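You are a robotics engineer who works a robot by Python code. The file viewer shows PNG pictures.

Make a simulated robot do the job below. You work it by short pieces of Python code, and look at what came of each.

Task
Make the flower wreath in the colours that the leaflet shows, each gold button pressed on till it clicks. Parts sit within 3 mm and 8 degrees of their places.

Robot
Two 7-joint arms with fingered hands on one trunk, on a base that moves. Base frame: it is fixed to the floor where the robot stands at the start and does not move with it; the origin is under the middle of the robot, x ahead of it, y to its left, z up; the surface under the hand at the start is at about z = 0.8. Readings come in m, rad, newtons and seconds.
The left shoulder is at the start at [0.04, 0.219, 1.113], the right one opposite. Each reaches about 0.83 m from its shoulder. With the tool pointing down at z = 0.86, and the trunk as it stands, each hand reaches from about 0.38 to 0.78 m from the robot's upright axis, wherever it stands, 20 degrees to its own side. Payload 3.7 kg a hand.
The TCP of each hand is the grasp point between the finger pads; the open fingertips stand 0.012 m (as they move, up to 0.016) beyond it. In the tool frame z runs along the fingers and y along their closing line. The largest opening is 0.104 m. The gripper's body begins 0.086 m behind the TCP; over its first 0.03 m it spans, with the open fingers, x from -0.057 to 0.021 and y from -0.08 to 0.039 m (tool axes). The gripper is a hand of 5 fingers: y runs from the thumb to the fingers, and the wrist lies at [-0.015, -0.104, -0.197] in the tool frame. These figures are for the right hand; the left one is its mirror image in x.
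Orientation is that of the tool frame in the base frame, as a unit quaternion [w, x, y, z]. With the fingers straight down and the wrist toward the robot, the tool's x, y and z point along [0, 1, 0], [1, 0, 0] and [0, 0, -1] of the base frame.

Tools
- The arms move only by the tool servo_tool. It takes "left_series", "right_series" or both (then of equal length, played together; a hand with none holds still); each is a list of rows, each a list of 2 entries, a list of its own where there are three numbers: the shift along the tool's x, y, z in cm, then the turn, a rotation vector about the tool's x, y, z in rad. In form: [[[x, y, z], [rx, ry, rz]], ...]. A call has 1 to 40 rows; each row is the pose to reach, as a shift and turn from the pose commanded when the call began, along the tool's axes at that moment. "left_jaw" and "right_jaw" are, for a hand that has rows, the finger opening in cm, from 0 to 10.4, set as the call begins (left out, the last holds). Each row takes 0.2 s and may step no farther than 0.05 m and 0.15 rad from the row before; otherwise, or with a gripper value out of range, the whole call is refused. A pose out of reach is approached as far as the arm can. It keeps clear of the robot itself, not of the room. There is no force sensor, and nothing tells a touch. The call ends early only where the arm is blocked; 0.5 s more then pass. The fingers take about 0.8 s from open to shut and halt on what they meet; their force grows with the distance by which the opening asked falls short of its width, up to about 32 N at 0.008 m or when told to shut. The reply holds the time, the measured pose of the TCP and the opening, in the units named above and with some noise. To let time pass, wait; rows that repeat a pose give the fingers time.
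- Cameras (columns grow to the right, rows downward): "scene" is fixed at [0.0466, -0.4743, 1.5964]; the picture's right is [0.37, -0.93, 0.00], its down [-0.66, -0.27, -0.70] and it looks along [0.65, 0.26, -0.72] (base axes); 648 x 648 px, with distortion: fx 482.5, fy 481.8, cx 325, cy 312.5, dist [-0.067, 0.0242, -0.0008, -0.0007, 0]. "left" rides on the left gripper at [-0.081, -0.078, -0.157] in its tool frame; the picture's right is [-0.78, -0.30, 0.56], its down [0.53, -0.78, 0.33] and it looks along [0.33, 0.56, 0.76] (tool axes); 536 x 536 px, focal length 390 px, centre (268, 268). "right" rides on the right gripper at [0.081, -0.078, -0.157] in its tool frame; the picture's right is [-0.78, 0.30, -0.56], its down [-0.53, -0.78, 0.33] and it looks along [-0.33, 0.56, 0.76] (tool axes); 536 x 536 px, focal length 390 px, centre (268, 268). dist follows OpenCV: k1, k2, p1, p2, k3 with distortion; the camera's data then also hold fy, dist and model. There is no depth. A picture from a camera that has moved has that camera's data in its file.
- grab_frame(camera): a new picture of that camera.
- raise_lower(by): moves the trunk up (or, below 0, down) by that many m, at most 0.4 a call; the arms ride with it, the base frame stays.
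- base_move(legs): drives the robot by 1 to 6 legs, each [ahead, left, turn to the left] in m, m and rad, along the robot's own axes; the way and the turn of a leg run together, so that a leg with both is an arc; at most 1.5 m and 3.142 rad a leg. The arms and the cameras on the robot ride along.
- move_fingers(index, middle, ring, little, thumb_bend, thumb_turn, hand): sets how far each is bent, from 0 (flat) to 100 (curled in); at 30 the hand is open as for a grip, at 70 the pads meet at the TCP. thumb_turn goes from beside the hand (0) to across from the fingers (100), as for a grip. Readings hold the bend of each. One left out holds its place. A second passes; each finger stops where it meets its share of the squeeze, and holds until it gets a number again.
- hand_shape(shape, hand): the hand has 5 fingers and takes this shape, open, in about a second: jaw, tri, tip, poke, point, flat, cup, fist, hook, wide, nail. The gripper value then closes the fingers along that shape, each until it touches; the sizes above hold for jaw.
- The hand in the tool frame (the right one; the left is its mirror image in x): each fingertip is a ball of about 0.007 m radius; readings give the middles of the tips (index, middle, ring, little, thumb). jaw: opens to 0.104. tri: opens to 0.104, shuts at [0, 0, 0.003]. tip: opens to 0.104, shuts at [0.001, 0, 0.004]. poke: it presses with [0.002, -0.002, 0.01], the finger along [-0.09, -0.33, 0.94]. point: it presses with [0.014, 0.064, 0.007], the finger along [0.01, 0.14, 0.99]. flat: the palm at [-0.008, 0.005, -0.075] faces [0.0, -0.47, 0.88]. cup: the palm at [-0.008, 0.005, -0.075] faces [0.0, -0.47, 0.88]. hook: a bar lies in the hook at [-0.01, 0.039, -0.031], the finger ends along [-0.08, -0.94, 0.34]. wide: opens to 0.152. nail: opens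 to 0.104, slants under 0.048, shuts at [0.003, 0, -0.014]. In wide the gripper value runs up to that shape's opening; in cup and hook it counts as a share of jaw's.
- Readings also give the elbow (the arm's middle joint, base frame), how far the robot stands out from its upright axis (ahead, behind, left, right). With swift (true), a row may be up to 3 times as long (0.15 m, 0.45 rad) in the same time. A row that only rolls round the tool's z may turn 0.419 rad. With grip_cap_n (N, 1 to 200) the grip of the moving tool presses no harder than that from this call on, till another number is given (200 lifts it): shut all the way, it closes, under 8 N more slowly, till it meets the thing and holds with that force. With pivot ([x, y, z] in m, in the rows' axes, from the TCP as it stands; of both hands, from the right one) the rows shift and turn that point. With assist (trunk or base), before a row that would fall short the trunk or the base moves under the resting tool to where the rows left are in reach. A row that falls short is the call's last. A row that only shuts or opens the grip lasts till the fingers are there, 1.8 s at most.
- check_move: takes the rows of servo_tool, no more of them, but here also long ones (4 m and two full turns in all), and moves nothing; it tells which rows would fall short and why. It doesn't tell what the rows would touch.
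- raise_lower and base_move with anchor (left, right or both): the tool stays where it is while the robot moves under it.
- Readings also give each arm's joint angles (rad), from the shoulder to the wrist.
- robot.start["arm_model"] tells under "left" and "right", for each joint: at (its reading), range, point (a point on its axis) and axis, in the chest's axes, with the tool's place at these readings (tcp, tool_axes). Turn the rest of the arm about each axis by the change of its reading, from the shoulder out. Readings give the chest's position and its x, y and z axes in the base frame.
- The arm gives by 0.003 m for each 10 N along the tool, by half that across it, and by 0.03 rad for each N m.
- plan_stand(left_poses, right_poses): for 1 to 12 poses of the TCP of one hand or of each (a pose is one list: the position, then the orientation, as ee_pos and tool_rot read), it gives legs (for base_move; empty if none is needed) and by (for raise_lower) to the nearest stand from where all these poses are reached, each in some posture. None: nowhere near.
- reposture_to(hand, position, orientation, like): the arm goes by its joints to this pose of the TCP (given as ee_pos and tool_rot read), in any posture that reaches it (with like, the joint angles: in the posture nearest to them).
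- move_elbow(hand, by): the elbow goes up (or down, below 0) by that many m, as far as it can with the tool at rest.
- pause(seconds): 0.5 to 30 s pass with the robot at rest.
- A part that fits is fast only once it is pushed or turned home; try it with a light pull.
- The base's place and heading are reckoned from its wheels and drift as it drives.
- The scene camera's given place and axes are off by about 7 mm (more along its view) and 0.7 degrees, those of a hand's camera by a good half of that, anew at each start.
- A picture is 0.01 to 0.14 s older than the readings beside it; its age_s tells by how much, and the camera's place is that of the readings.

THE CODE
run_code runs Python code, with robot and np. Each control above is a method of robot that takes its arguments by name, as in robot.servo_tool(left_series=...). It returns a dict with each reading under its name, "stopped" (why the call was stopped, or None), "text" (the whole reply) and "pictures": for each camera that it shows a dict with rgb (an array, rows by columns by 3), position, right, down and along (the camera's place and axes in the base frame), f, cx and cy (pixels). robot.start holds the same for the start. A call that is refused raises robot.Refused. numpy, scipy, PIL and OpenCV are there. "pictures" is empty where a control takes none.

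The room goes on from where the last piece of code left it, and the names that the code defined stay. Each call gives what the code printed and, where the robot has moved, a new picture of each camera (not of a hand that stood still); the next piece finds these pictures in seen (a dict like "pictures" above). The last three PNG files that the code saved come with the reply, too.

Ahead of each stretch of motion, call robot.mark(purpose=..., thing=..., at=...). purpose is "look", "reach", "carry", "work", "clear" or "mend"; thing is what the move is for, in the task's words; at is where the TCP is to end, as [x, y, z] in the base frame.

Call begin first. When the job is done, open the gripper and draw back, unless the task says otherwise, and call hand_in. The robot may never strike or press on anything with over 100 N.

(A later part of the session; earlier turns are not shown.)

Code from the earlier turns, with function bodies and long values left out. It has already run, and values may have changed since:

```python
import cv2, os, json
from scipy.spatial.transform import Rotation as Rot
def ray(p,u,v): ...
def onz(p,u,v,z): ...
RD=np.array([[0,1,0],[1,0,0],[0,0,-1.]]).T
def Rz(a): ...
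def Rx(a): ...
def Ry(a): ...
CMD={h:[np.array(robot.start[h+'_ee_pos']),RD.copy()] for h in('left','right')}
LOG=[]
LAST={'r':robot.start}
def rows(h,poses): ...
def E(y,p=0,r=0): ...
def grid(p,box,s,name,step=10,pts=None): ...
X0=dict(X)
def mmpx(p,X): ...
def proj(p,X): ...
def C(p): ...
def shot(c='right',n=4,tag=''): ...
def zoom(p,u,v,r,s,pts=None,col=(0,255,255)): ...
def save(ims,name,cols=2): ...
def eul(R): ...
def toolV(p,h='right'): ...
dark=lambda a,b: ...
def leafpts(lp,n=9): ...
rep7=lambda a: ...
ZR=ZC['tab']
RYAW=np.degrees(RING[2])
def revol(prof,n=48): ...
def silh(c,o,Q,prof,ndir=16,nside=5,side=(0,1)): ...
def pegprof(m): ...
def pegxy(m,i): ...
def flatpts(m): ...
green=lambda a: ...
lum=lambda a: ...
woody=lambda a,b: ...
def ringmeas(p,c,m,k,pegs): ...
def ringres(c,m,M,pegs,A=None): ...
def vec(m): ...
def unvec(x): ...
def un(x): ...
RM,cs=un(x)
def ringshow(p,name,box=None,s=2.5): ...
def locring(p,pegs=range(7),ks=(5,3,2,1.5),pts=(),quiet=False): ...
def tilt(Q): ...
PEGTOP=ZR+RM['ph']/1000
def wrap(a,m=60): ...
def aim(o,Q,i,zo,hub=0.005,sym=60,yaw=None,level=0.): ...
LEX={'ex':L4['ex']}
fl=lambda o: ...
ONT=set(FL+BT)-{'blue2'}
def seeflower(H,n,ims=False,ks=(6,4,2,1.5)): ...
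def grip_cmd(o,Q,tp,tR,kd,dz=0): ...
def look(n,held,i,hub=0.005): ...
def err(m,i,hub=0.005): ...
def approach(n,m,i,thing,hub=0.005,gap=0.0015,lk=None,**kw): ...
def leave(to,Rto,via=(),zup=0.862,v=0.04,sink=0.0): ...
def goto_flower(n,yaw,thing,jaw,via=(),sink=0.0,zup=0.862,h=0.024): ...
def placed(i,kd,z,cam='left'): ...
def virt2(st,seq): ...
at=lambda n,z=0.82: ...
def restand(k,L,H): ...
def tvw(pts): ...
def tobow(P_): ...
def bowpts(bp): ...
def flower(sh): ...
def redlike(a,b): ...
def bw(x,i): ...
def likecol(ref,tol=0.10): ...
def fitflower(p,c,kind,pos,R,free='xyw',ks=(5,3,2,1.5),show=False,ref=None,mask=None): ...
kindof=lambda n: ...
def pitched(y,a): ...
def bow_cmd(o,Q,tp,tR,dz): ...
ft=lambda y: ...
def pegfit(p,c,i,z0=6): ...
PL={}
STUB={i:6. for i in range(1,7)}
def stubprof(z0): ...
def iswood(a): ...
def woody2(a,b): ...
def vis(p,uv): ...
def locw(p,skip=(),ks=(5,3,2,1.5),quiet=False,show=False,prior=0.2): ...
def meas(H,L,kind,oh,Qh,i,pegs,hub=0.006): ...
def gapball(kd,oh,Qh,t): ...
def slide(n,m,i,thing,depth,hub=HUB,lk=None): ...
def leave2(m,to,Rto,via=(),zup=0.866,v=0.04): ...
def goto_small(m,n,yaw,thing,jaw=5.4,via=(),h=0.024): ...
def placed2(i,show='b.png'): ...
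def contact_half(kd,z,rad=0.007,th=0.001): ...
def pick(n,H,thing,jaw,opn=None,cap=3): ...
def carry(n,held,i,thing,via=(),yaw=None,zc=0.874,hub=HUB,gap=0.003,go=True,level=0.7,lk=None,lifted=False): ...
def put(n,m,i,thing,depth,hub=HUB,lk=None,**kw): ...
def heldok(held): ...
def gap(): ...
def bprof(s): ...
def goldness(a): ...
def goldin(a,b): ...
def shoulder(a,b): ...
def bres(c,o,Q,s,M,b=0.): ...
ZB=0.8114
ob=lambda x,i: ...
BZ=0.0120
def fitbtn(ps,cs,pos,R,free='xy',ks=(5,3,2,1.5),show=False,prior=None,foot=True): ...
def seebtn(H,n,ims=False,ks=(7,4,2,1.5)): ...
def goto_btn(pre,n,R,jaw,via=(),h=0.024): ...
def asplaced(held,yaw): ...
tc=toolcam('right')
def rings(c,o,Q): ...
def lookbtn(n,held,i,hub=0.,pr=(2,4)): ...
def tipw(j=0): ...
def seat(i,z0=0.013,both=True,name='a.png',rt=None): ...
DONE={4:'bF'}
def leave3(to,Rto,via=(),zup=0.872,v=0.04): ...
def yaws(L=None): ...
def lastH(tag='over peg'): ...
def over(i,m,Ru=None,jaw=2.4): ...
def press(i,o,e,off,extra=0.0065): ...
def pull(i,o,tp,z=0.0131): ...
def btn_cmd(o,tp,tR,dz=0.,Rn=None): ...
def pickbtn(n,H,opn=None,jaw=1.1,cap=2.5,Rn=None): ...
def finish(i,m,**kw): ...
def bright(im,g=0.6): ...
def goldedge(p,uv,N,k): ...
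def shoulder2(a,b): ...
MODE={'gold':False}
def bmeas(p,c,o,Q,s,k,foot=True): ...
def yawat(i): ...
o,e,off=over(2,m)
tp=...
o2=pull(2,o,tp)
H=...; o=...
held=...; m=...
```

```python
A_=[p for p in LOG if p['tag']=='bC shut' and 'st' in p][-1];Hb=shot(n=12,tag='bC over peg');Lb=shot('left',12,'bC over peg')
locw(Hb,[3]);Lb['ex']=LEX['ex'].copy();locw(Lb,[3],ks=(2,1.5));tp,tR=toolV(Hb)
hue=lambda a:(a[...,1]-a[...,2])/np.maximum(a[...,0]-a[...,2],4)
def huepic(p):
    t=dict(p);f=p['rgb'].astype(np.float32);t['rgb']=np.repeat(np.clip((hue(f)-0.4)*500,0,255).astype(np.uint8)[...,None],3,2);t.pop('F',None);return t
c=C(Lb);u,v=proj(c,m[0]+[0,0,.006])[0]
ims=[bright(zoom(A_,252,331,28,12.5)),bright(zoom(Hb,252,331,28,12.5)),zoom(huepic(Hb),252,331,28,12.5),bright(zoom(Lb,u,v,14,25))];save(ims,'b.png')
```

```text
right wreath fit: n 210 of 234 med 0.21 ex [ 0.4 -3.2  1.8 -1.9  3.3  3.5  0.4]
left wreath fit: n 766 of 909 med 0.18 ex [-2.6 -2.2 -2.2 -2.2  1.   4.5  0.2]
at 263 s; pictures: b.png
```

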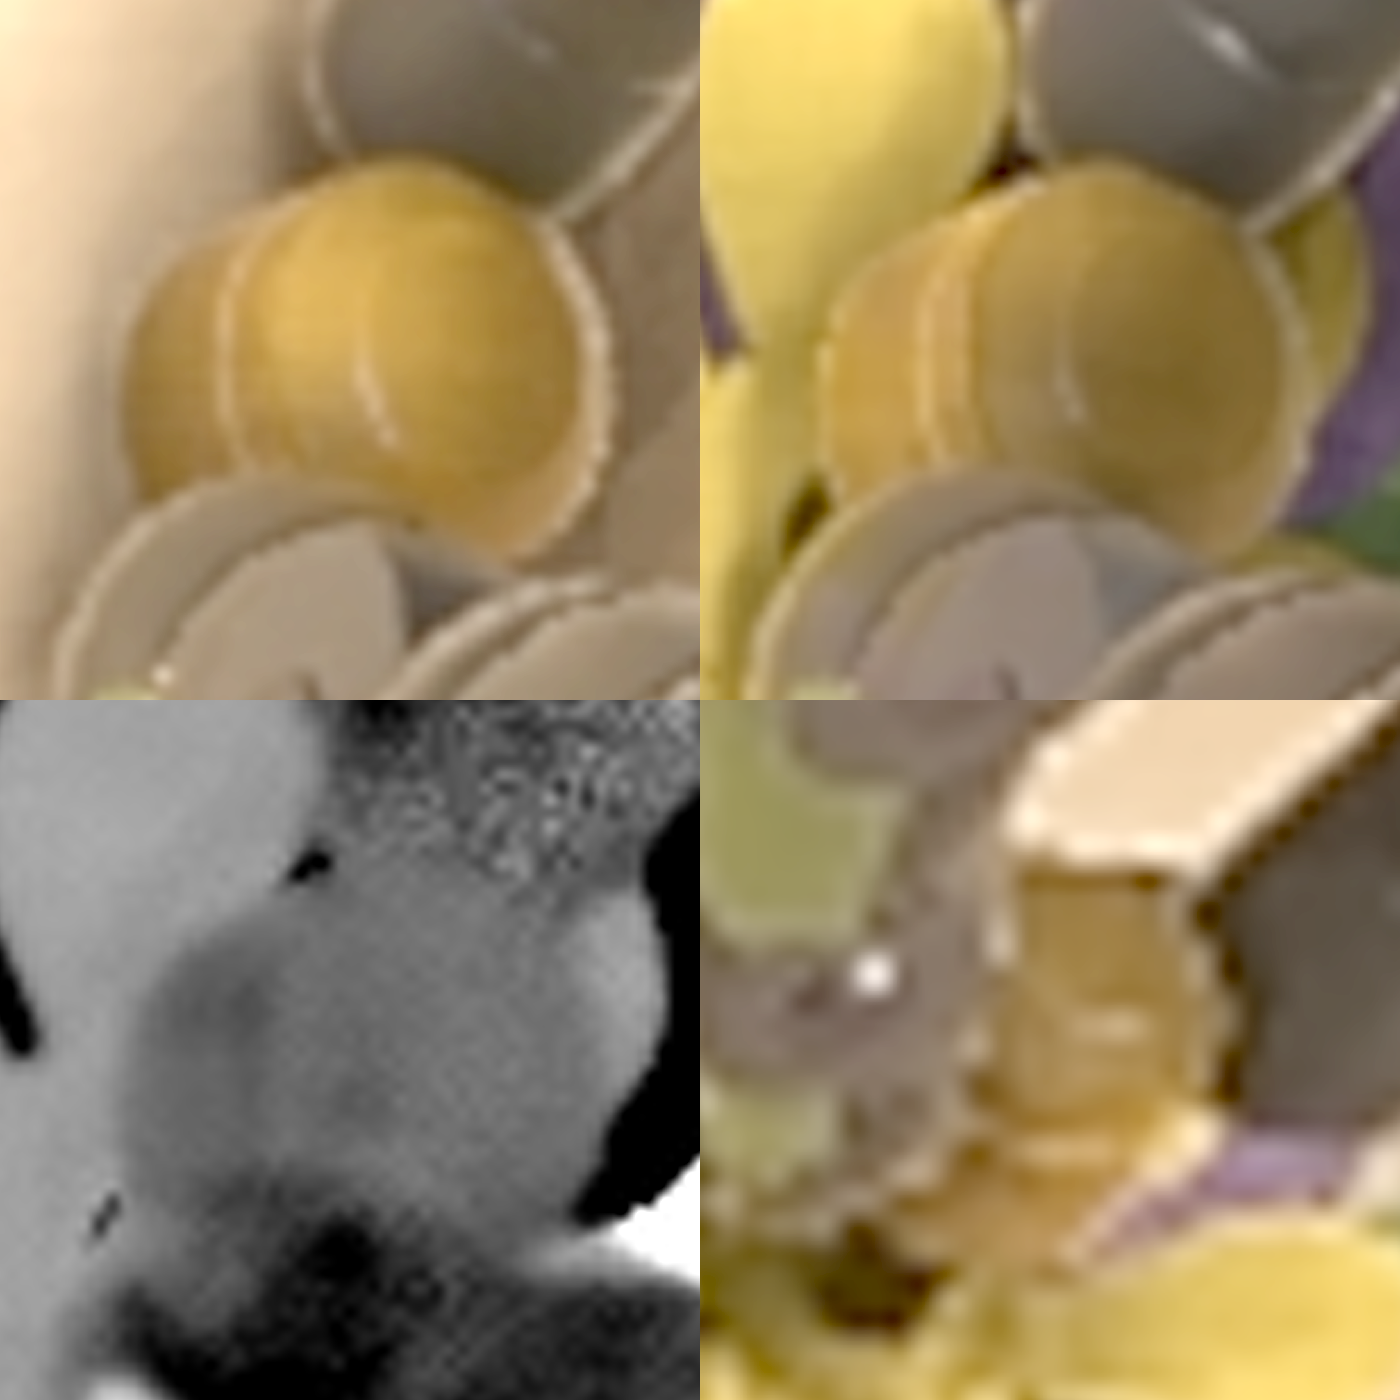

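```python
oh0,Qh0=held;rayv=(oh0+Qh0@[0,0,.006]-tc['position']);rayv/=np.linalg.norm(rayv);ims=[];t=dict(Lb);t['rgb']=bright(Lb['rgb'],.65);pk=np.r_[pegxy(RM,3)[:2],PEGTOP]
for d in(-1.5,-.75,0,.75,1.5):
    o=tp+tR@(oh0+rayv*d/1000);Q=tR@Qh0;rg=rings(c,o,Q);im=zoom(t,u,v,14,16.67,[rg[0],rg[1],rg[2],rg[3]]);cv2.putText(im,str(d),(5,20),0,.7,(255,255,255),2);ims.append(im);print(d,((o-pk)*1000).round(2))
t2=dict(Hb);t2['rgb']=bright(Hb['rgb'],.65);ims.append(zoom(t2,252,331,28,16.67/2,rings(tc,oh0,Qh0)));save(ims,'b.png',3)
```

```text
-1.5 [-2.    2.1   5.14]
-0.75 [-1.7   2.39  4.52]
0 [-1.4   2.69  3.9 ]
0.75 [-1.09  2.98  3.28]
1.5 [-0.79  3.28  2.67]
at 263 s; pictures: b.png
```

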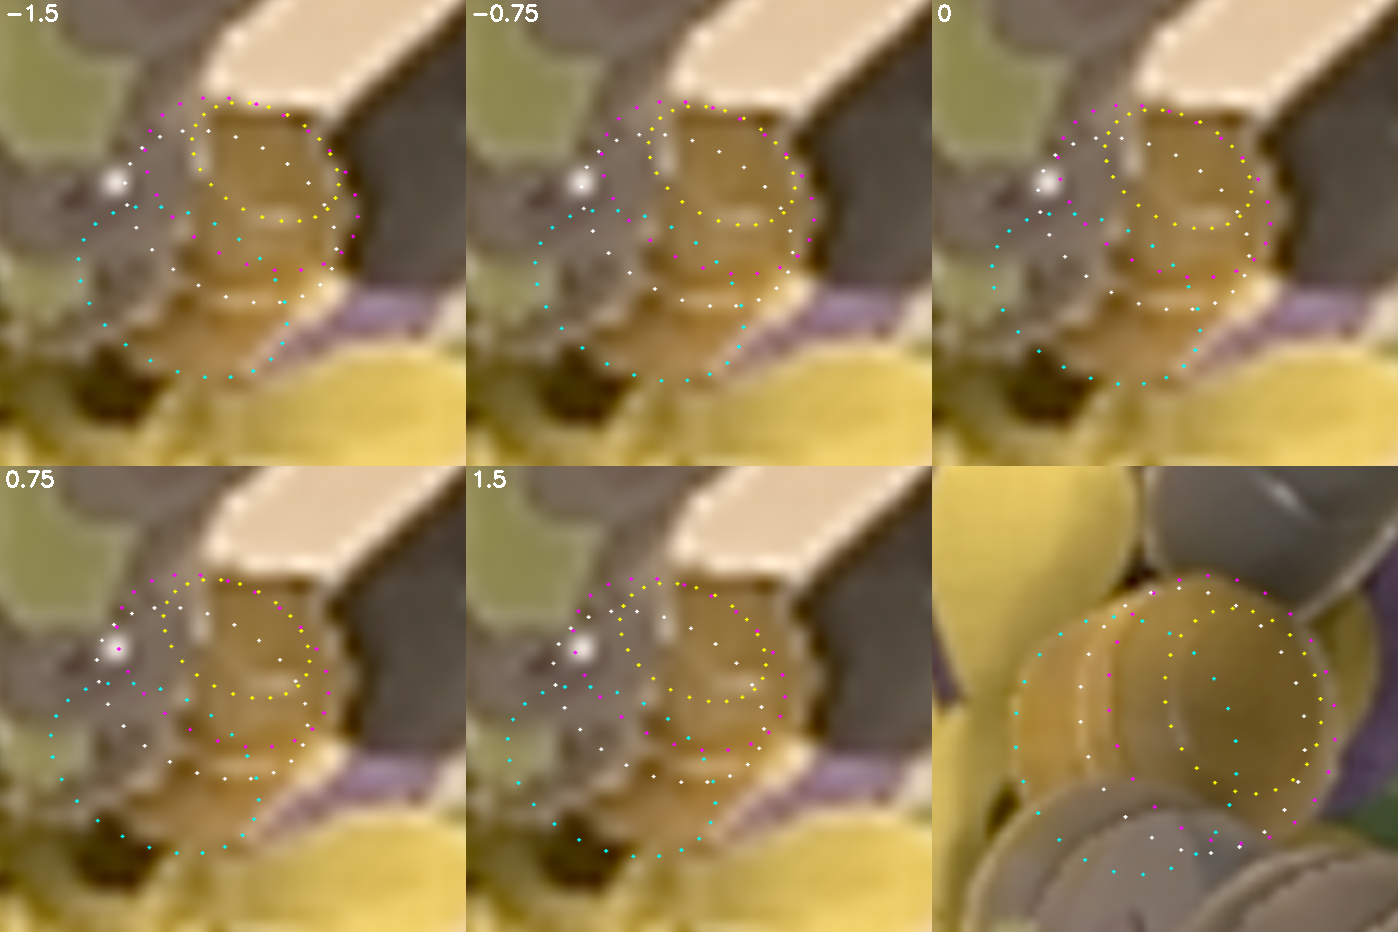

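```python
def lookrigid(n,held,i,hub=0.):
    H=shot(n=6,tag=n+' over peg');L=shot('left',8,n+' over peg')
    locw(H,[i]);L['ex']=LEX['ex'].copy();locw(L,[i],ks=(3,2,1.5));LEX['ex']=L['ex'];tp,tR=toolV(H);pk=np.r_[pegxy(RM,i)[:2],PEGTOP]
    o,Q=tp+tR@held[0],tR@held[1];print('by grip: foot-peg',((o-pk)*1000).round(2),'tilt',tilt(Q));ims=[]
    for p in(H,L):
        c=C(p);t=dict(p);t['rgb']=bright(p['rgb'],.65);r=18*mmpx(c,o);ims.append(zoom(t,*proj(c,o+[0,0,.004])[0],r,350/r+1e-6,rings(c,o,Q)))
    o2,Q2,info=fitbtn([H,L],[C(H),C(L)],o,Q,'xyz',ks=(2,1.5),prior=(1,2));print('fit: foot-peg',((o2-pk)*1000).round(2),info)
    save(ims,'a.png');return o,Q,held[0],held[1]
held=(oh0+rayv*(-0.0013),Qh0);m=(tp+tR@held[0],tR@held[1],*held)
m=approach('bC',m,3,'gold button',0.,gap=0.001,lk=lookrigid)
```

```text
right: pos [ 0.4951 -0.0295  0.8517] err(mm) [-0.2  0.2 -0.2] rot err [ 0.    0.   -0.35] w 0.0133 q [ 1.14  1.44 -1.36  2.36  1.38 -0.81 -0.01] elbow [ 0.48 -0.42  1.09]
   tips [[1.4, 13.4, 3.6], [-8.1, -4.3, -52.2], [-25.1, -5.6, -59.4], [-36.7, -7.1, -65.9], [1.8, -13.9, 3.0]] bend [65.0, 96.0, 98.0, 99.0, 65.0, 100.0]
t 263.6 stopped None chest [0.097, -0.0443, 1.108]
right wreath fit: n 205 of 236 med 0.22 ex [ 1.3 -3.3  1.5 -3.4  4.   4.   0.4]
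left wreath fit: n 750 of 918 med 0.18 ex [-2.6 -2.2 -2.3 -2.1  1.   4.6  0.2]
by grip: foot-peg [0.93 0.65 1.18] tilt [0.1 0. ]
fit: foot-peg [1.22 0.58 0.87] {'n': [23, 19], 'med': 0.37, 'bias': [0.75, -0.13]}
at 264 s; pictures: scene, right, a.png
```

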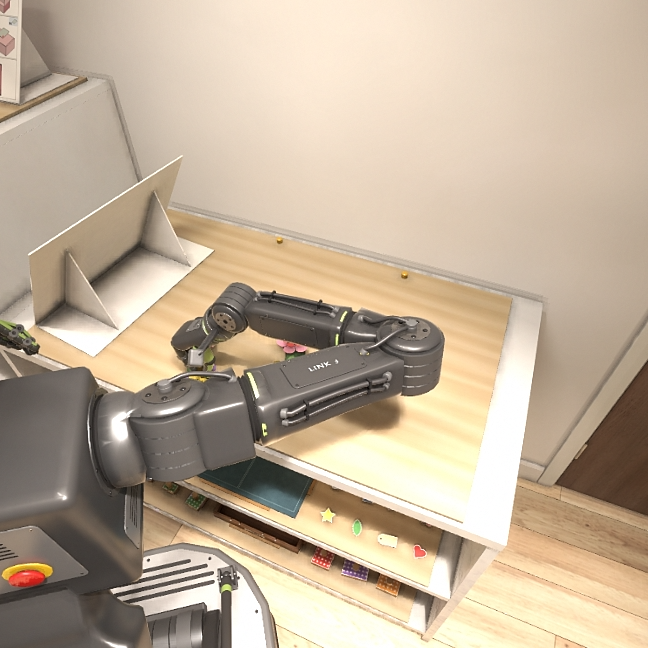

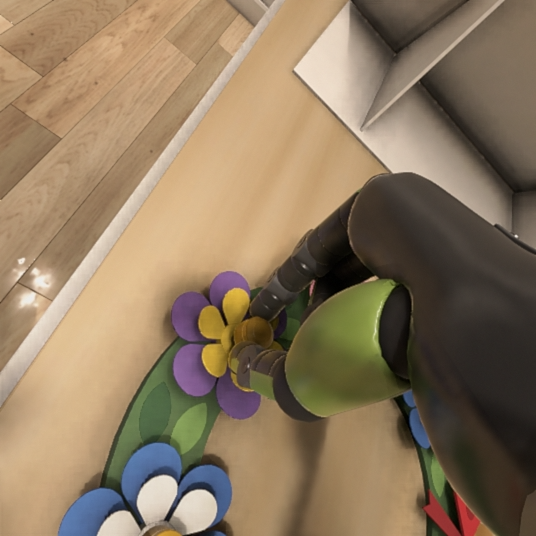

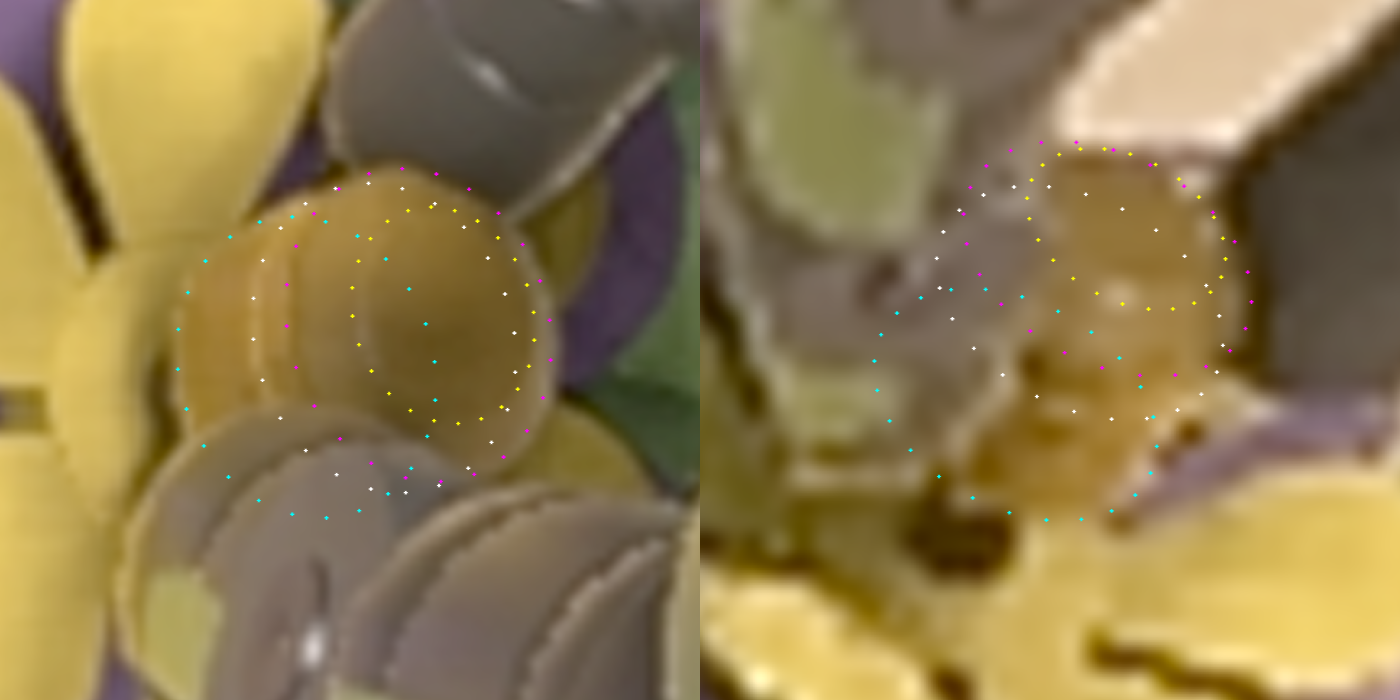

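```python
m=slide('bC',m,3,'gold button',0.005,0.,lk=lookrigid)
```

```text
right: pos [ 0.4944 -0.0308  0.8456] err(mm) [-0.  -0.4 -0.1] rot err [ 0.    0.11 -0.23] w 0.0133 q [ 1.12  1.44 -1.37  2.36  1.36 -0.79 -0.01] elbow [ 0.48 -0.42  1.09]
   tips [[1.4, 13.4, 3.6], [-8.1, -4.3, -52.2], [-25.1, -5.6, -59.4], [-36.7, -7.1, -65.9], [1.8, -13.9, 3.0]] bend [65.0, 96.0, 98.0, 99.0, 65.0, 100.0]
t 264.5 stopped None chest [0.0969, -0.0444, 1.108]
right wreath fit: n 166 of 212 med 0.25 ex [ 1.4 -3.1  0.4 -4.7  2.6  3.   0.4]
left wreath fit: n 738 of 912 med 0.19 ex [-3.3 -2.  -1.8 -1.5  2.2  4.9  0.2]
by grip: foot-peg [-0.32 -0.51 -5.19] tilt [0.2 0.1]
fit: foot-peg [ 0.13 -0.41 -5.71] {'n': [31, 21], 'med': 0.22, 'bias': [0.56, 0.27]}
at 265 s; pictures: scene, right, a.png
```

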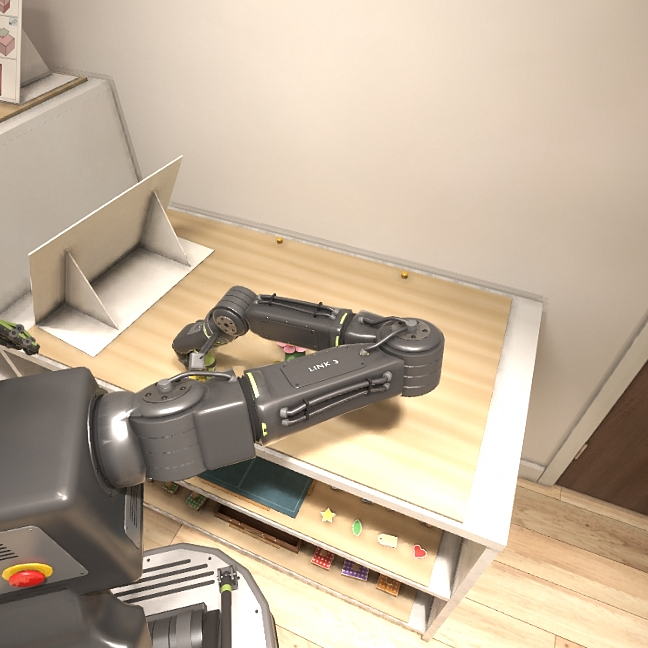

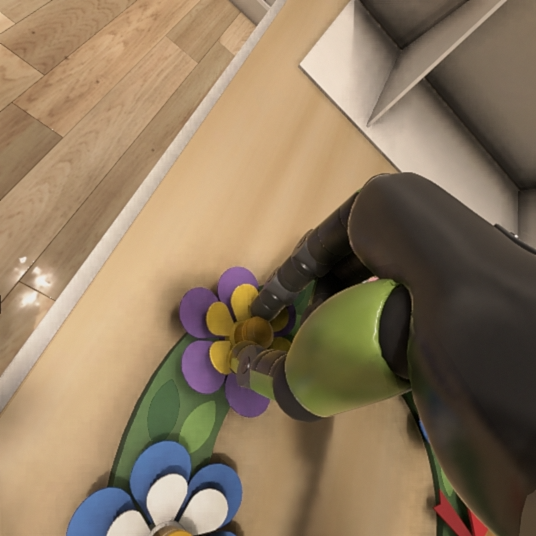

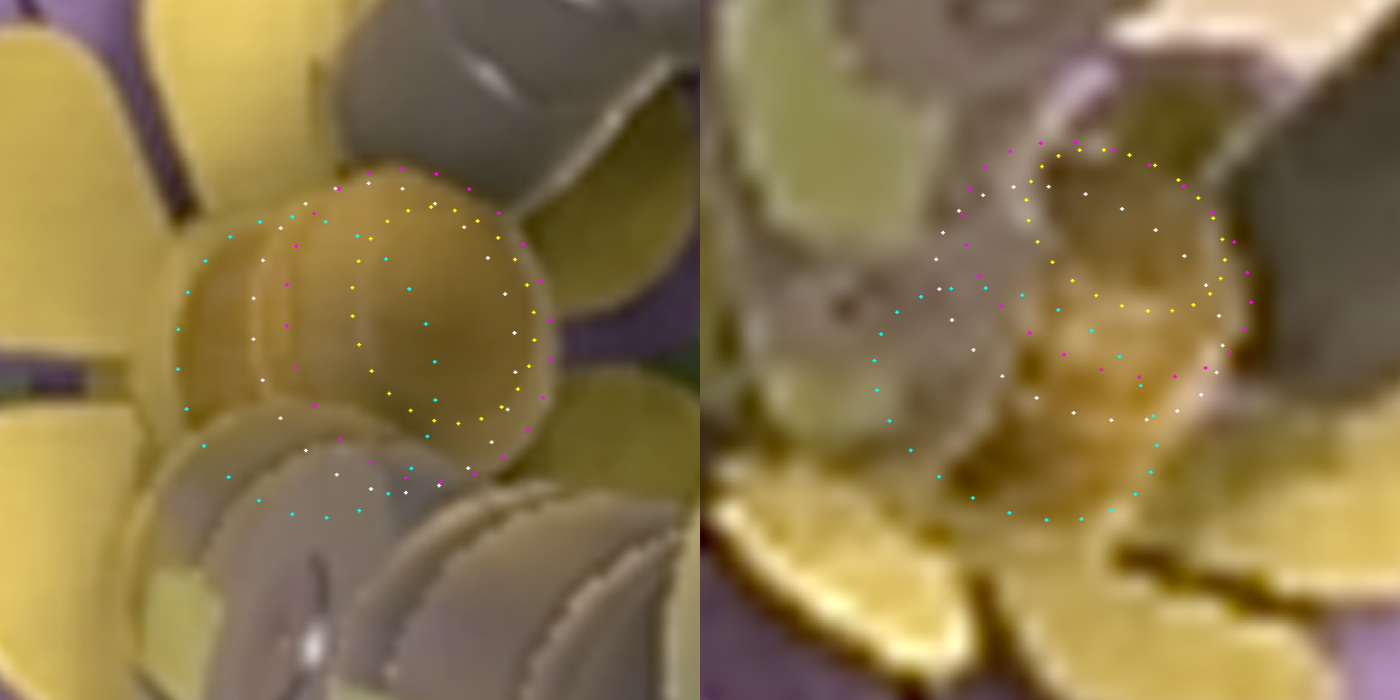

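```python
ok=finish(3,m);print(ok)
```

```text
right: pos [ 0.494  -0.0505  0.8595] err(mm) [-1.1 -0.8  1.4] rot err [ 0.    0.11 -0.35] w 0.0249 q [ 1.13  1.53 -1.35  2.39  1.46 -0.79 -0.09] elbow [ 0.47 -0.44  1.1 ]
   tips [[-0.4, 18.4, 3.5], [-8.3, -3.6, -47.1], [-25.2, -7.1, -55.1], [-36.0, -7.5, -61.7], [-0.4, -19.5, 2.4]] bend [61.0, 93.0, 95.0, 96.0, 61.0, 100.0]
t 266.8 stopped None chest [0.0969, -0.0445, 1.108]
peg 3 foot z 13.46 {'n': [36, 29], 'med': 0.46, 'bias': [0.18, 0.13]} free [ 0.41 -0.03 13.49] [-0.6 -1.3] {'n': [59, 33], 'med': 0.16, 'bias': [0.49, 0.17]}
index ball over button top [ 0.  -0.9 10.3]
right: pos [ 0.4971 -0.0295  0.8473] err(mm) [ 1.2  0.1 -1.5] rot err [-0.   -0.23 -0.23] w 0.0239 q [ 1.11  1.44 -1.35  2.36  1.36 -0.8  -0.01] elbow [ 0.48 -0.42  1.09]
   tips [[-0.4, 18.4, 3.5], [-8.3, -3.6, -47.1], [-25.2, -7.1, -55.1], [-36.0, -7.5, -61.7], [-0.4, -19.5, 2.4]] bend [60.0, 93.0, 95.0, 96.0, 60.0, 100.0]
t 268.9 stopped None chest [0.0969, -0.0445, 1.108]
peg 3 foot z 12.76 {'n': [40, 42], 'med': 0.32, 'bias': [0.38, -0.06]} free [ 0.28 -0.03 12.65] [-0.5 -0.7] {'n': [47, 40], 'med': 0.24, 'bias': [0.49, -0.01]}
foot in tool [ 0.3 -0.5 16.3]
right: pos [ 0.4961 -0.0294  0.8506] err(mm) [ 0.3  0.  -0. ] rot err [-0.   -0.23 -0.23] w 0.0117 q [ 1.12  1.44 -1.34  2.37  1.37 -0.81 -0.01] elbow [ 0.48 -0.42  1.09]
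   tips [[1.0, 10.3, 3.8], [-8.8, -4.1, -50.5], [-25.0, -7.1, -57.1], [-35.8, -7.7, -63.5], [-0.7, -13.8, 2.0]] bend [67.0, 95.0, 97.0, 97.0, 64.0, 100.0]
t 271.2 stopped None chest [0.0969, -0.0444, 1.108]
peg 3 foot z 12.63 {'n': [27, 25], 'med': 0.39, 'bias': [0.23, -0.0]} free [ 0.42  0.08 12.43] [-0.7 -1.3] {'n': [32, 27], 'med': 0.26, 'bias': [0.63, 0.16]}
after pull: foot in tool [-0.1 -1.5 19.2] gap 24.1
True
at 271 s; pictures: scene, right, b.png, a.png
```

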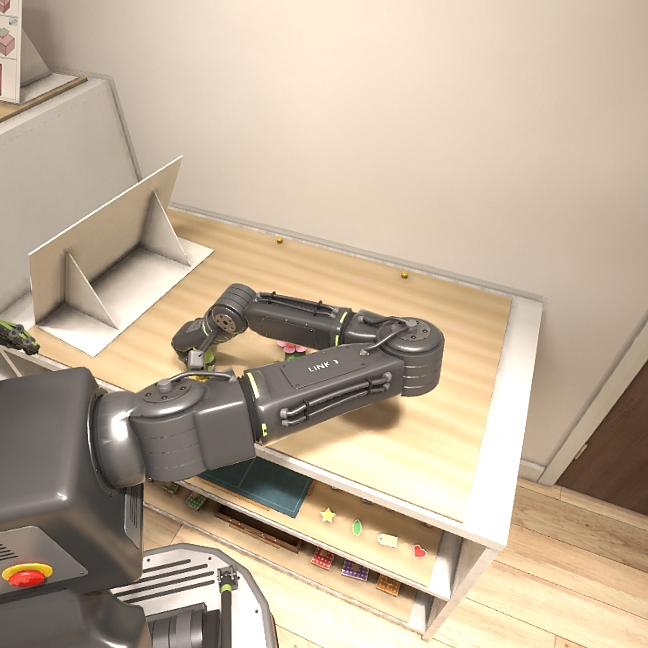

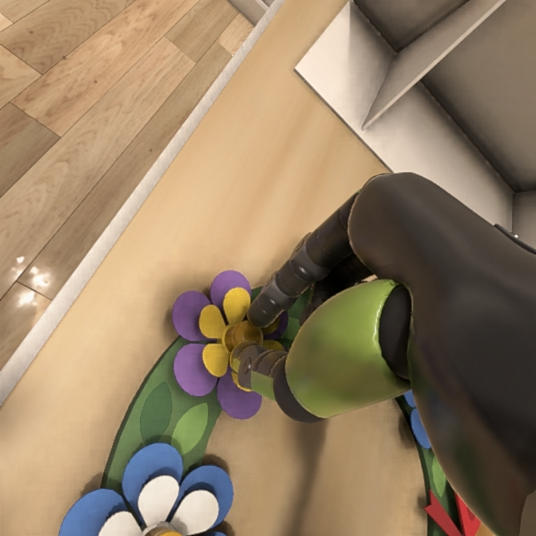

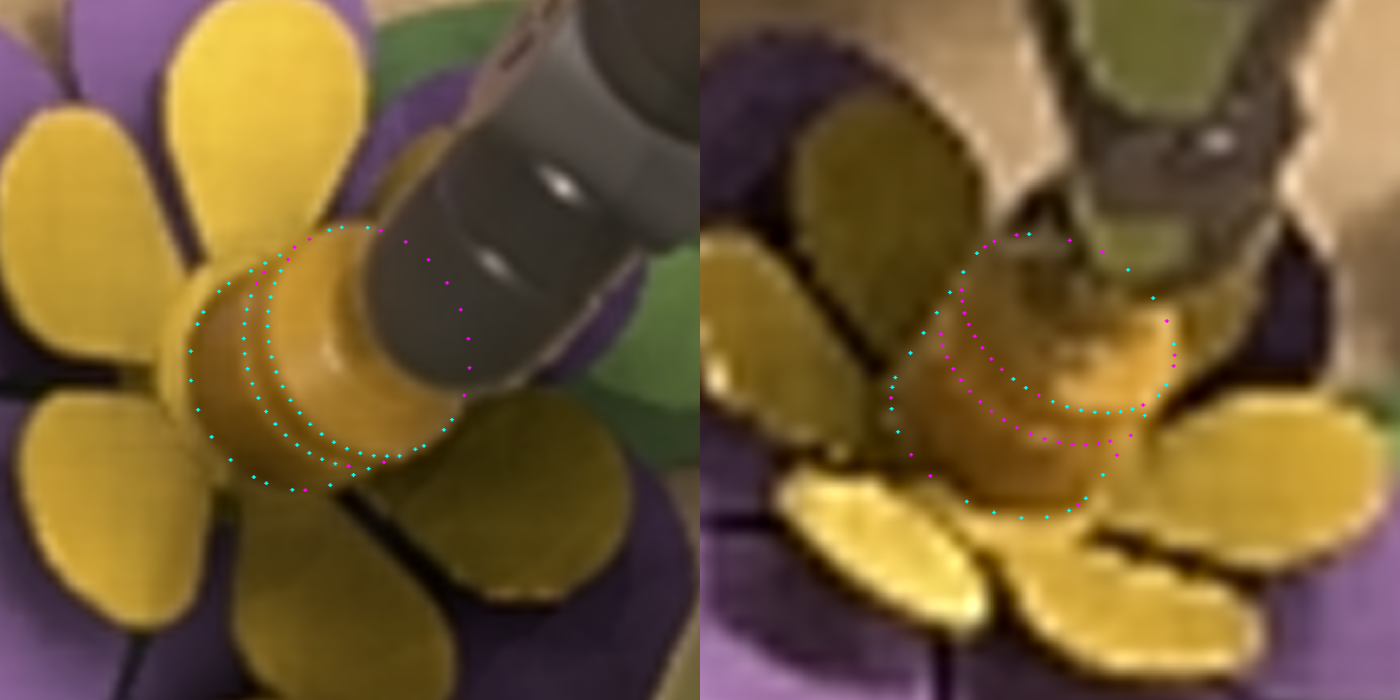

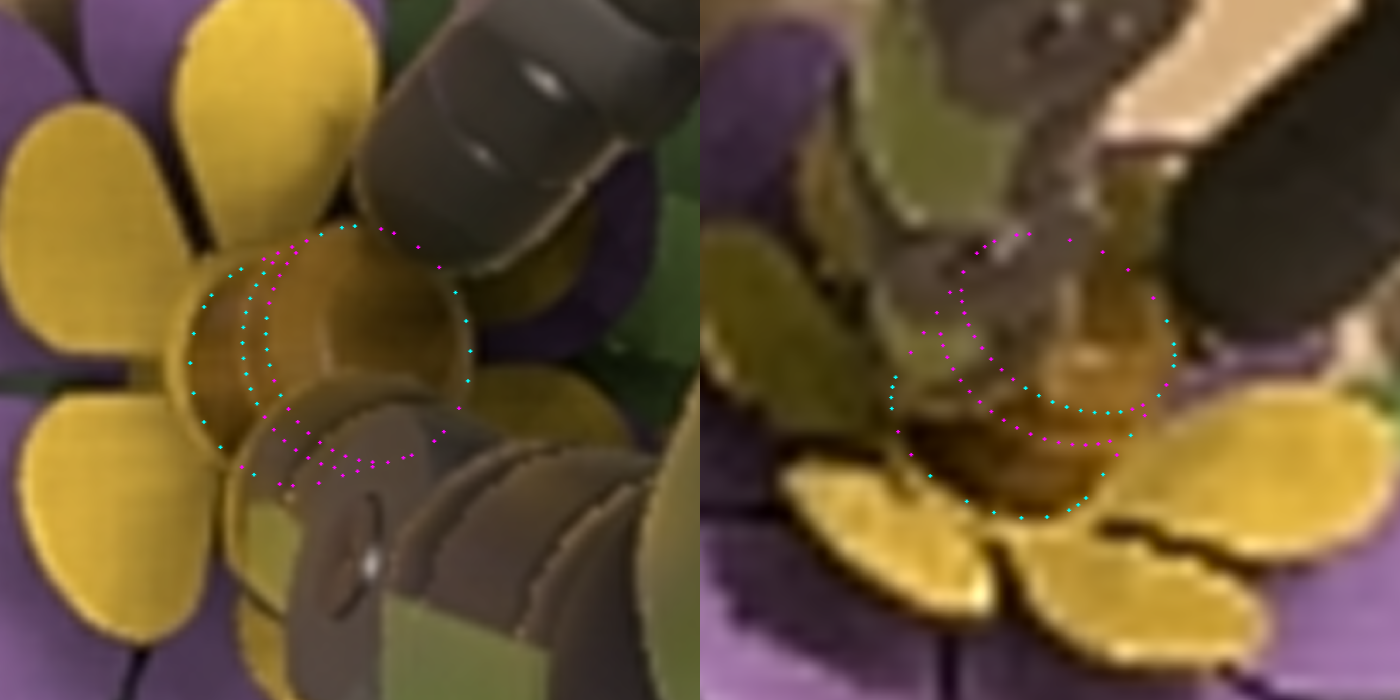

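```python
DONE[3]='bC';STUB.pop(3)
def tv(p,x0,x1,y0,y1,z,s=5000):
    c=C(p);xs=np.arange(x1,x0,-1/s);ys=np.arange(y1,y0,-1/s);Y,X=np.meshgrid(ys,xs);uv=proj(c,np.c_[X.ravel(),Y.ravel(),np.full(X.size,z)]).reshape(*X.shape,2)
    im=cv2.remap(p['rgb'],uv[...,0].astype(np.float32),uv[...,1].astype(np.float32),cv2.INTER_CUBIC);im=np.ascontiguousarray(im)
    for x in np.arange(np.ceil(x0*100)/100,x1,.01):
        r=int((x1-x)*s);cv2.line(im,(0,r),(12,r),(0,0,255),1);cv2.putText(im,f'{x:.2f}',(14,r+4),0,.4,(0,0,255),1)
    cv2.putText(im,p['tag'],(60,15),0,.5,(0,0,0),1);return im
g_=lambda t:[p for p in LOG if p['tag']==t and 'st' in p][-1]
S=shot('scene',6,'scene now')
save([tv(g_('blue1 down'),.95,1.06,-.02,.07,.8114),tv(g_('pink1 hover'),.95,1.06,-.02,.07,.8114),tv(S,.95,1.06,-.02,.07,.8114),
      tv(g_('bE hover'),.95,1.06,-.37,-.28,.8114),tv(g_('yellowB hover'),.95,1.06,-.37,-.28,.8114),tv(S,.95,1.06,-.37,-.28,.8114)],'b.png',3)
save([zoom(S,520,310,45,12),zoom(S,180,205,45,12)],'a.png');print(X0['bA'],X0['bD'])
```

```text
Traceback (most recent call last):
  File "code160", line 10, in <module>
    save([tv(g_('blue1 down'),.95,1.06,-.02,.07,.8114),tv(g_('pink1 hover'),.95,1.06,-.02,.07,.8114),tv(S,.95,1.06,-.02,.07,.8114),
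    ~~~~^^^^^^^^^^^^^^^^^^^^^^^^^^^^^^^^^^^^^^^^^^^^^^^^^^^^^^^^^^^^^^^^^^^^^^^^^^^^^^^^^^^^^^^^^^^^^^^^^^^^^^^^^^^^^^^^^^^^^^^^^^^
  File "code32", line 12, in save
    Image.fromarray(np.vstack([np.hstack(ims[i:i+cols]) for i in range(0,len(ims),cols)])).save(name)
                    ~~~~~~~~~^^^^^^^^^^^^^^^^^^^^^^^^^^^^^^^^^^^^^^^^^^^^^^^^^^^^^^^^^^^^
ValueError: all the input array dimensions except for the concatenation axis must match exactly, but along dimension 1, the array at index 0 has size 1353 and the array at index 1 has size 1350
at 271 s; pictures: none, as the robot has not moved
```

```python
save([im[:548,:448] for im in [tv(g_('blue1 down'),.95,1.06,-.02,.07,.8114),tv(g_('pink1 hover'),.95,1.06,-.02,.07,.8114),tv(S,.95,1.06,-.02,.07,.8114),
      tv(g_('bE hover'),.95,1.06,-.37,-.28,.8114),tv(g_('yellowB hover'),.95,1.06,-.37,-.28,.8114),tv(S,.95,1.06,-.37,-.28,.8114)]],'b.png',3)
save([zoom(S,520,310,45,8),zoom(S,180,205,45,8)],'a.png');print(X0['bA'],X0['bD'])
```

```text
[0.9786 0.0304 0.8171] [ 0.9635 -0.3208  0.8171]
at 271 s; pictures: b.png, a.png
```

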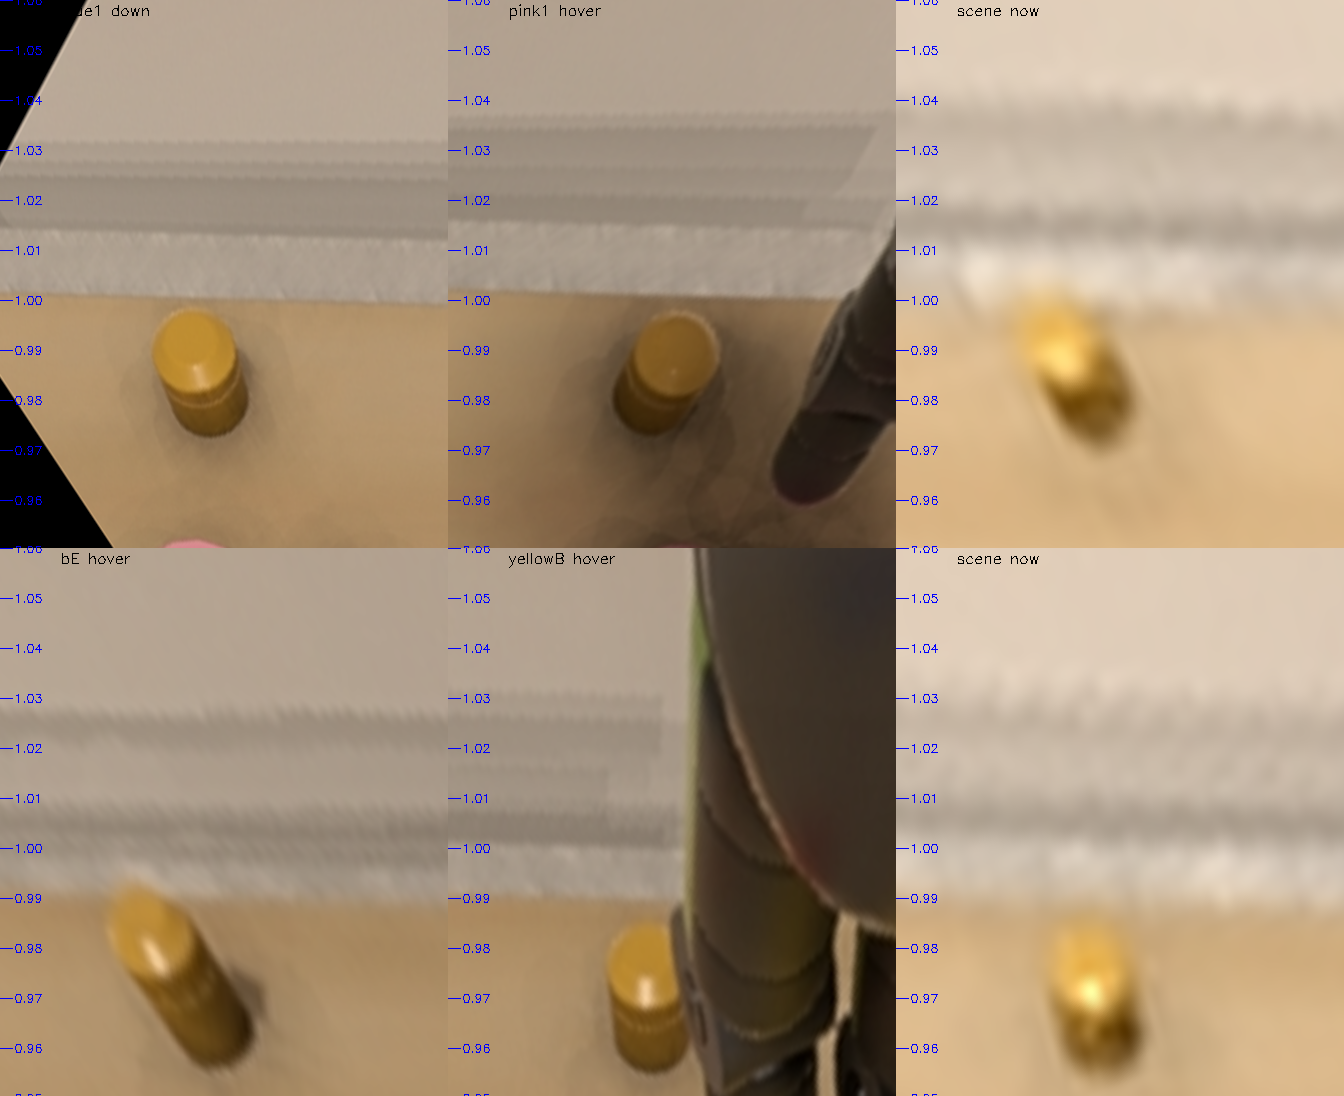

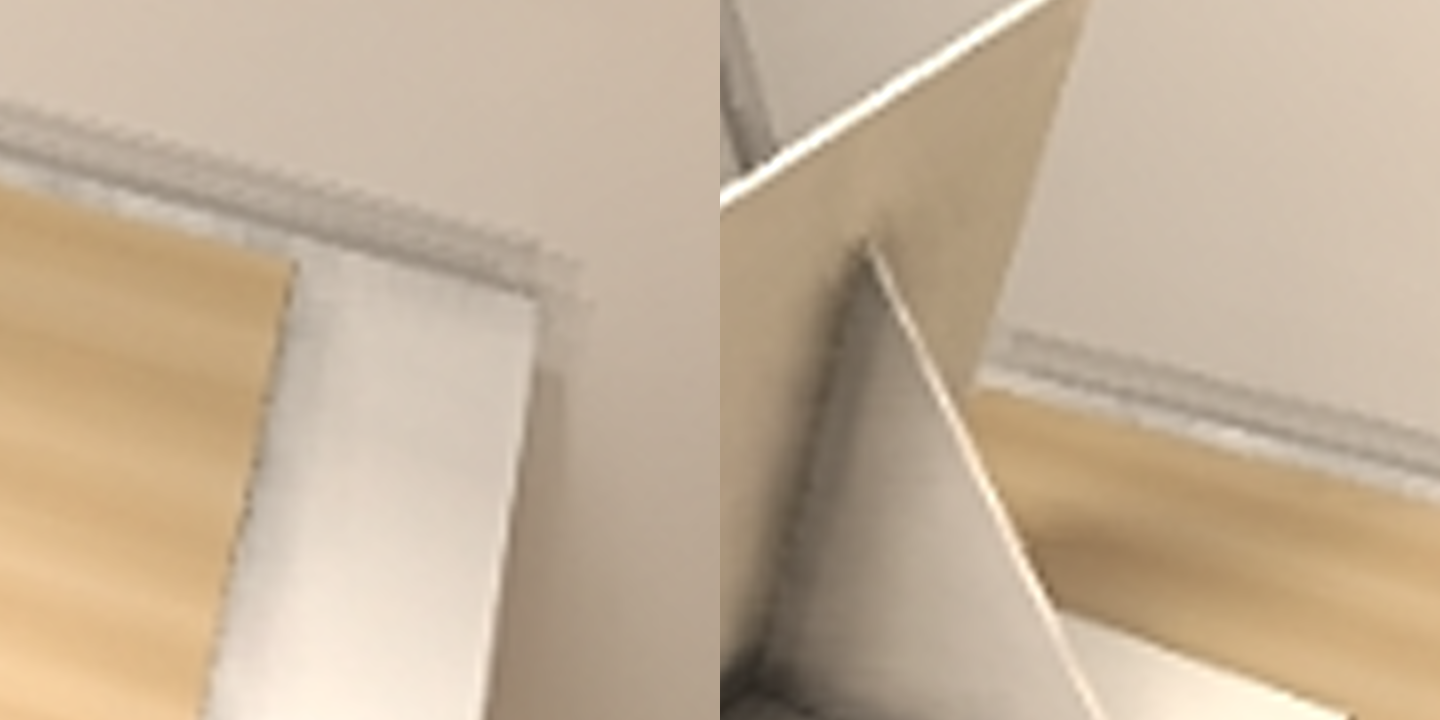

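```python
grid(S,(490,420,600,520),9,'a.png');cS=C(S)
def lean(psi,rho,th=0.): return Rz(psi)@Rx(-rho)@Ry(-th)@RD if False else Rz(psi)@Rot.from_rotvec([0,-np.radians(th),0]).as_matrix()@Rot.from_rotvec([-np.radians(rho),0,0]).as_matrix()@RD
print(lean(0,30,0).round(2),lean(0,0,10).round(2))
HP=np.array([[-.058,.039,-.08],[-.053,.035,-.05],[-.037,.041,-.035],[-.02,.041,-.033],[-.006,.047,-.03],[-.007,.029,.004],[-.005,.029,.009],[-.058,-.03,-.129],[-.007,-.02,.01]])
wn=Rz(-1.9)@[1,0,0]
def gpose(n,R): return np.r_[X0[n][:2],ZB+BZ-0.0035]-R@[0,-0.0005,0.0035]
def wallgap(p,R): return 1000*(np.array([1.013,0.03,0])@wn-((p+HP@R.T)@wn).max())
ch=np.array(LAST['r']['chest position']);sh=np.array([0.256,-0.2,1.11])
for n in('bA','bD'):
    for psi in(40,50,60,70):
        for rho in(30,38,45):
            R=lean(psi,rho,4);p=gpose(n,R);w=p+R@[-0.015,-0.105,-0.197];print(n,psi,rho,'wall',wallgap(p,R).round(0),'reach',np.linalg.norm(w-sh).round(3),'flat',np.hypot(*(w-sh)[:2]).round(3))
```

```text
[[ 0.    1.    0.  ]
 [ 0.87  0.   -0.5 ]
 [-0.5   0.   -0.87]] [[ 0.    0.98  0.17]
 [ 1.    0.    0.  ]
 [ 0.    0.17 -0.98]]
bA 40 30 wall -2.0 reach 0.629 flat 0.618
bA 40 38 wall 3.0 reach 0.625 flat 0.612
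bA 40 45 wall 7.0 reach 0.625 flat 0.607
bA 50 30 wall 1.0 reach 0.624 flat 0.613
bA 50 38 wall 7.0 reach 0.616 flat 0.602
bA 50 45 wall 10.0 reach 0.611 flat 0.593
bA 60 30 wall 3.0 reach 0.624 flat 0.613
bA 60 38 wall 12.0 reach 0.612 flat 0.598
bA 60 45 wall 14.0 reach 0.603 flat 0.586
bA 70 30 wall 7.0 reach 0.63 flat 0.619
bA 70 38 wall 17.0 reach 0.614 flat 0.6
bA 70 45 wall 18.0 reach 0.602 flat 0.585
bD 40 30 wall 1.0 reach 0.588 flat 0.577
bD 40 38 wall 6.0 reach 0.573 flat 0.558
bD 40 45 wall 11.0 reach 0.563 flat 0.543
bD 50 30 wall 4.0 reach 0.598 flat 0.586
bD 50 38 wall 10.0 reach 0.579 flat 0.565
bD 50 45 wall 14.0 reach 0.567 flat 0.548
bD 60 30 wall 7.0 reach 0.612 flat 0.601
bD 60 38 wall 15.0 reach 0.592 flat 0.577
bD 60 45 wall 17.0 reach 0.577 flat 0.558
bD 70 30 wall 10.0 reach 0.63 flat 0.619
bD 70 38 wall 20.0 reach 0.609 flat 0.595
bD 70 45 wall 22.0 reach 0.593 flat 0.575
at 271 s; pictures: a.png
```

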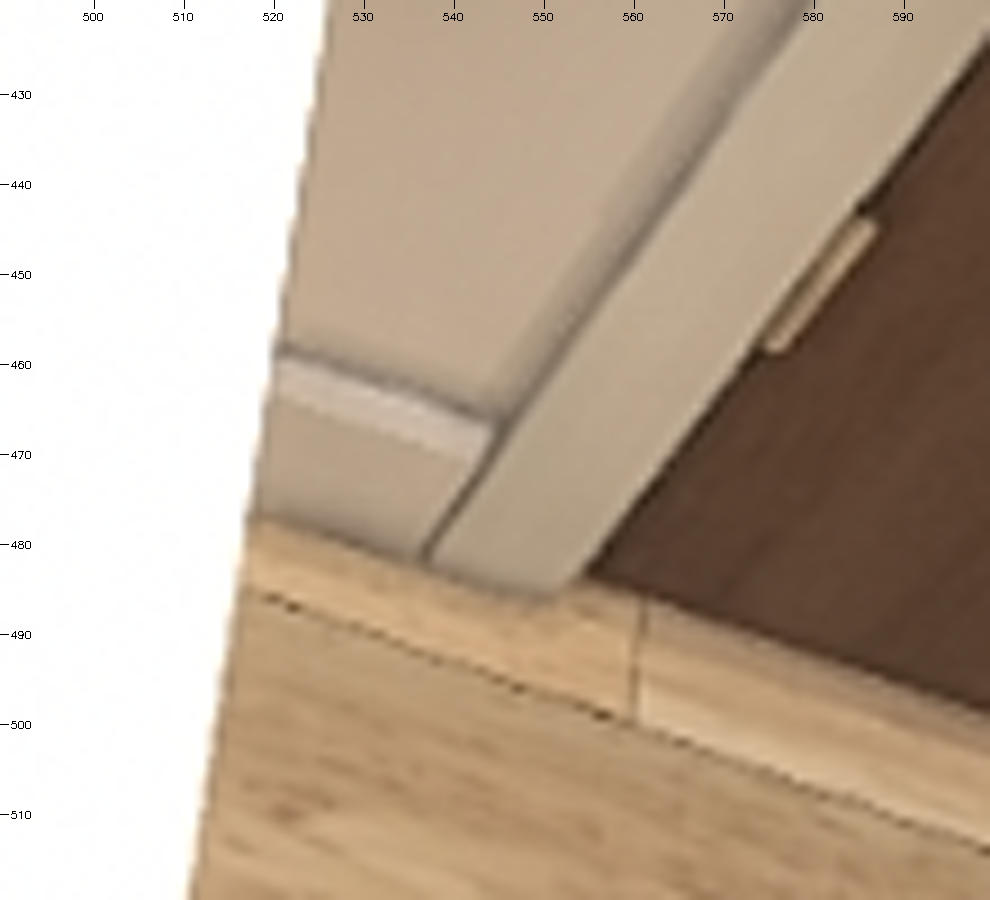

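```python
f1=onz(cS,518,476.8,0.);f2=onz(cS,536,482.5,0.);f3=onz(cS,556,483.5,0.);f4=onz(cS,599,498.5,0.);print(f1,f2,f3,f4)
o_,r_=ray(cS,530,466.8);s_=(f1@wn-o_@wn)/(r_@wn);top_=o_+s_*r_;print('skirting top',top_);bk=onz(cS,531,462.2,top_[2]);print('wall',bk,'vs assumed wall',(bk@wn-np.array([1.013,0.03,0])@wn)*1000)
for n,opts in(('bA',[(65,42),(70,40),(60,45)]),('bD',[(55,36),(60,36),(50,36)])):
    for psi,rho in opts:
        R=lean(psi,rho,4);p=gpose(n,R);mid=(np.array([0.72,-0.08,0.89]),lean(75,15))
        r=robot.check_move(right_series=rows('right',[(CMD['right'][0]+[0,0,0.03],CMD['right'][1]),mid,(p+[-0.03,0,0.03],R),(p,R)]));print(n,psi,rho,wallgap(p,R).round(0),r['text'][:300])
```

```text
[ 1.0067 -0.826   0.    ] [ 1.007  -0.8886 -0.    ] [ 1.028 -0.956  0.   ] [ 1.023  -1.1014  0.    ]
skirting top [ 1.0061 -0.8416  0.0866]
wall [ 1.025  -0.8432  0.0866] vs assumed wall 40.95355831648373
bA 65 42 16.0 every row is in reach
right fingertips at the last pose, as now bent (base frame): [[0.982, 0.048, 0.821], [0.949, 0.044, 0.867], [0.953, 0.037, 0.883], [0.956, 0.034, 0.895], [0.972, 0.026, 0.822]]
bA 70 40 18.0 every row is in reach
right fingertips at the last pose, as now bent (base frame): [[0.981, 0.048, 0.821], [0.95, 0.041, 0.868], [0.955, 0.034, 0.884], [0.959, 0.031, 0.895], [0.973, 0.025, 0.822]]
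bA 60 45 14.0 every row is in reach
right fingertips at the last pose, as now bent (base frame): [[0.983, 0.047, 0.821], [0.947, 0.048, 0.865], [0.95, 0.041, 0.882], [0.952, 0.038, 0.894], [0.971, 0.027, 0.821]]
bD 55 36 11.0 every row is in reach
right fingertips at the last pose, as now bent (base frame): [[0.971, -0.304, 0.821], [0.941, -0.305, 0.869], [0.946, -0.313, 0.885], [0.949, -0.318, 0.896], [0.957, -0.324, 0.821]]
bD 60 36 14.0 every row is in reach
right fingertips at the last pose, as now bent (base frame): [[0.97, -0.304, 0.821], [0.941, -0.307, 0.869], [0.946, -0.315, 0.885], [0.949, -0.319, 0.896], [0.958, -0.325, 0.821]]
bD 50 36 9.0 every row is in reach
right fingertips at the last pose, as now bent (base frame): [[0.972, -0.305, 0.821], [0.942, -0.303, 0.869], [0.946, -0.312, 0.885], [0.949, -0.317, 0.896], [0.956, -0.323, 0.821]]
at 271 s; pictures: scene
```

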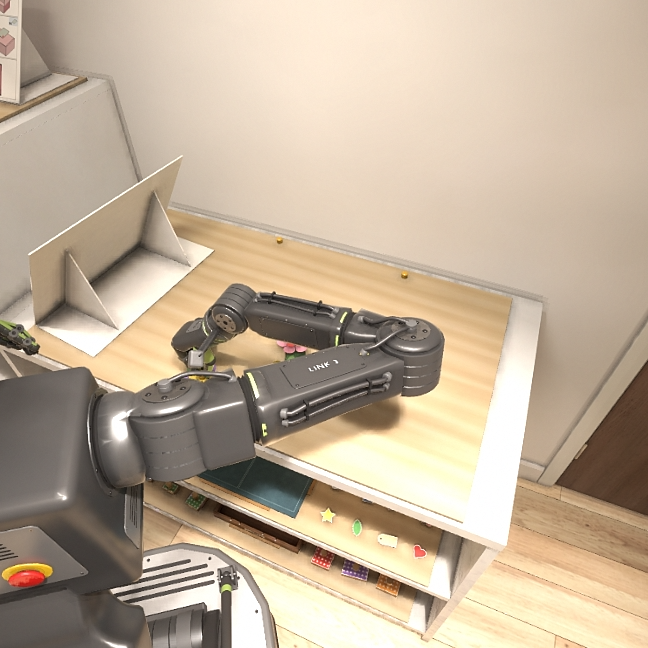

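```python
Lw=[p for p in LOG if p['tag']=='step2 done'][-1];grid(Lw,(466,0,536,60),14,'a.png')
ims=[]
for p in LOG:
    if p['cam']=='right' and p['tag'] in('start','N1','blue2 hover','pink2 hover','yellowB hover','bE down') and 'st' in p: ims.append(cv2.putText(p['rgb'].copy(),p['tag'],(5,20),0,.7,(0,0,255),2))
save(ims[:6],'b.png',3);print(LAST['r']['stands out'],LAST['r']['robot x, y, heading'])
```

```text
[0.409, 0.376, 0.566, 0.598] [0.0931, -0.0423, 0.62]
at 271 s; pictures: a.png, b.png
```

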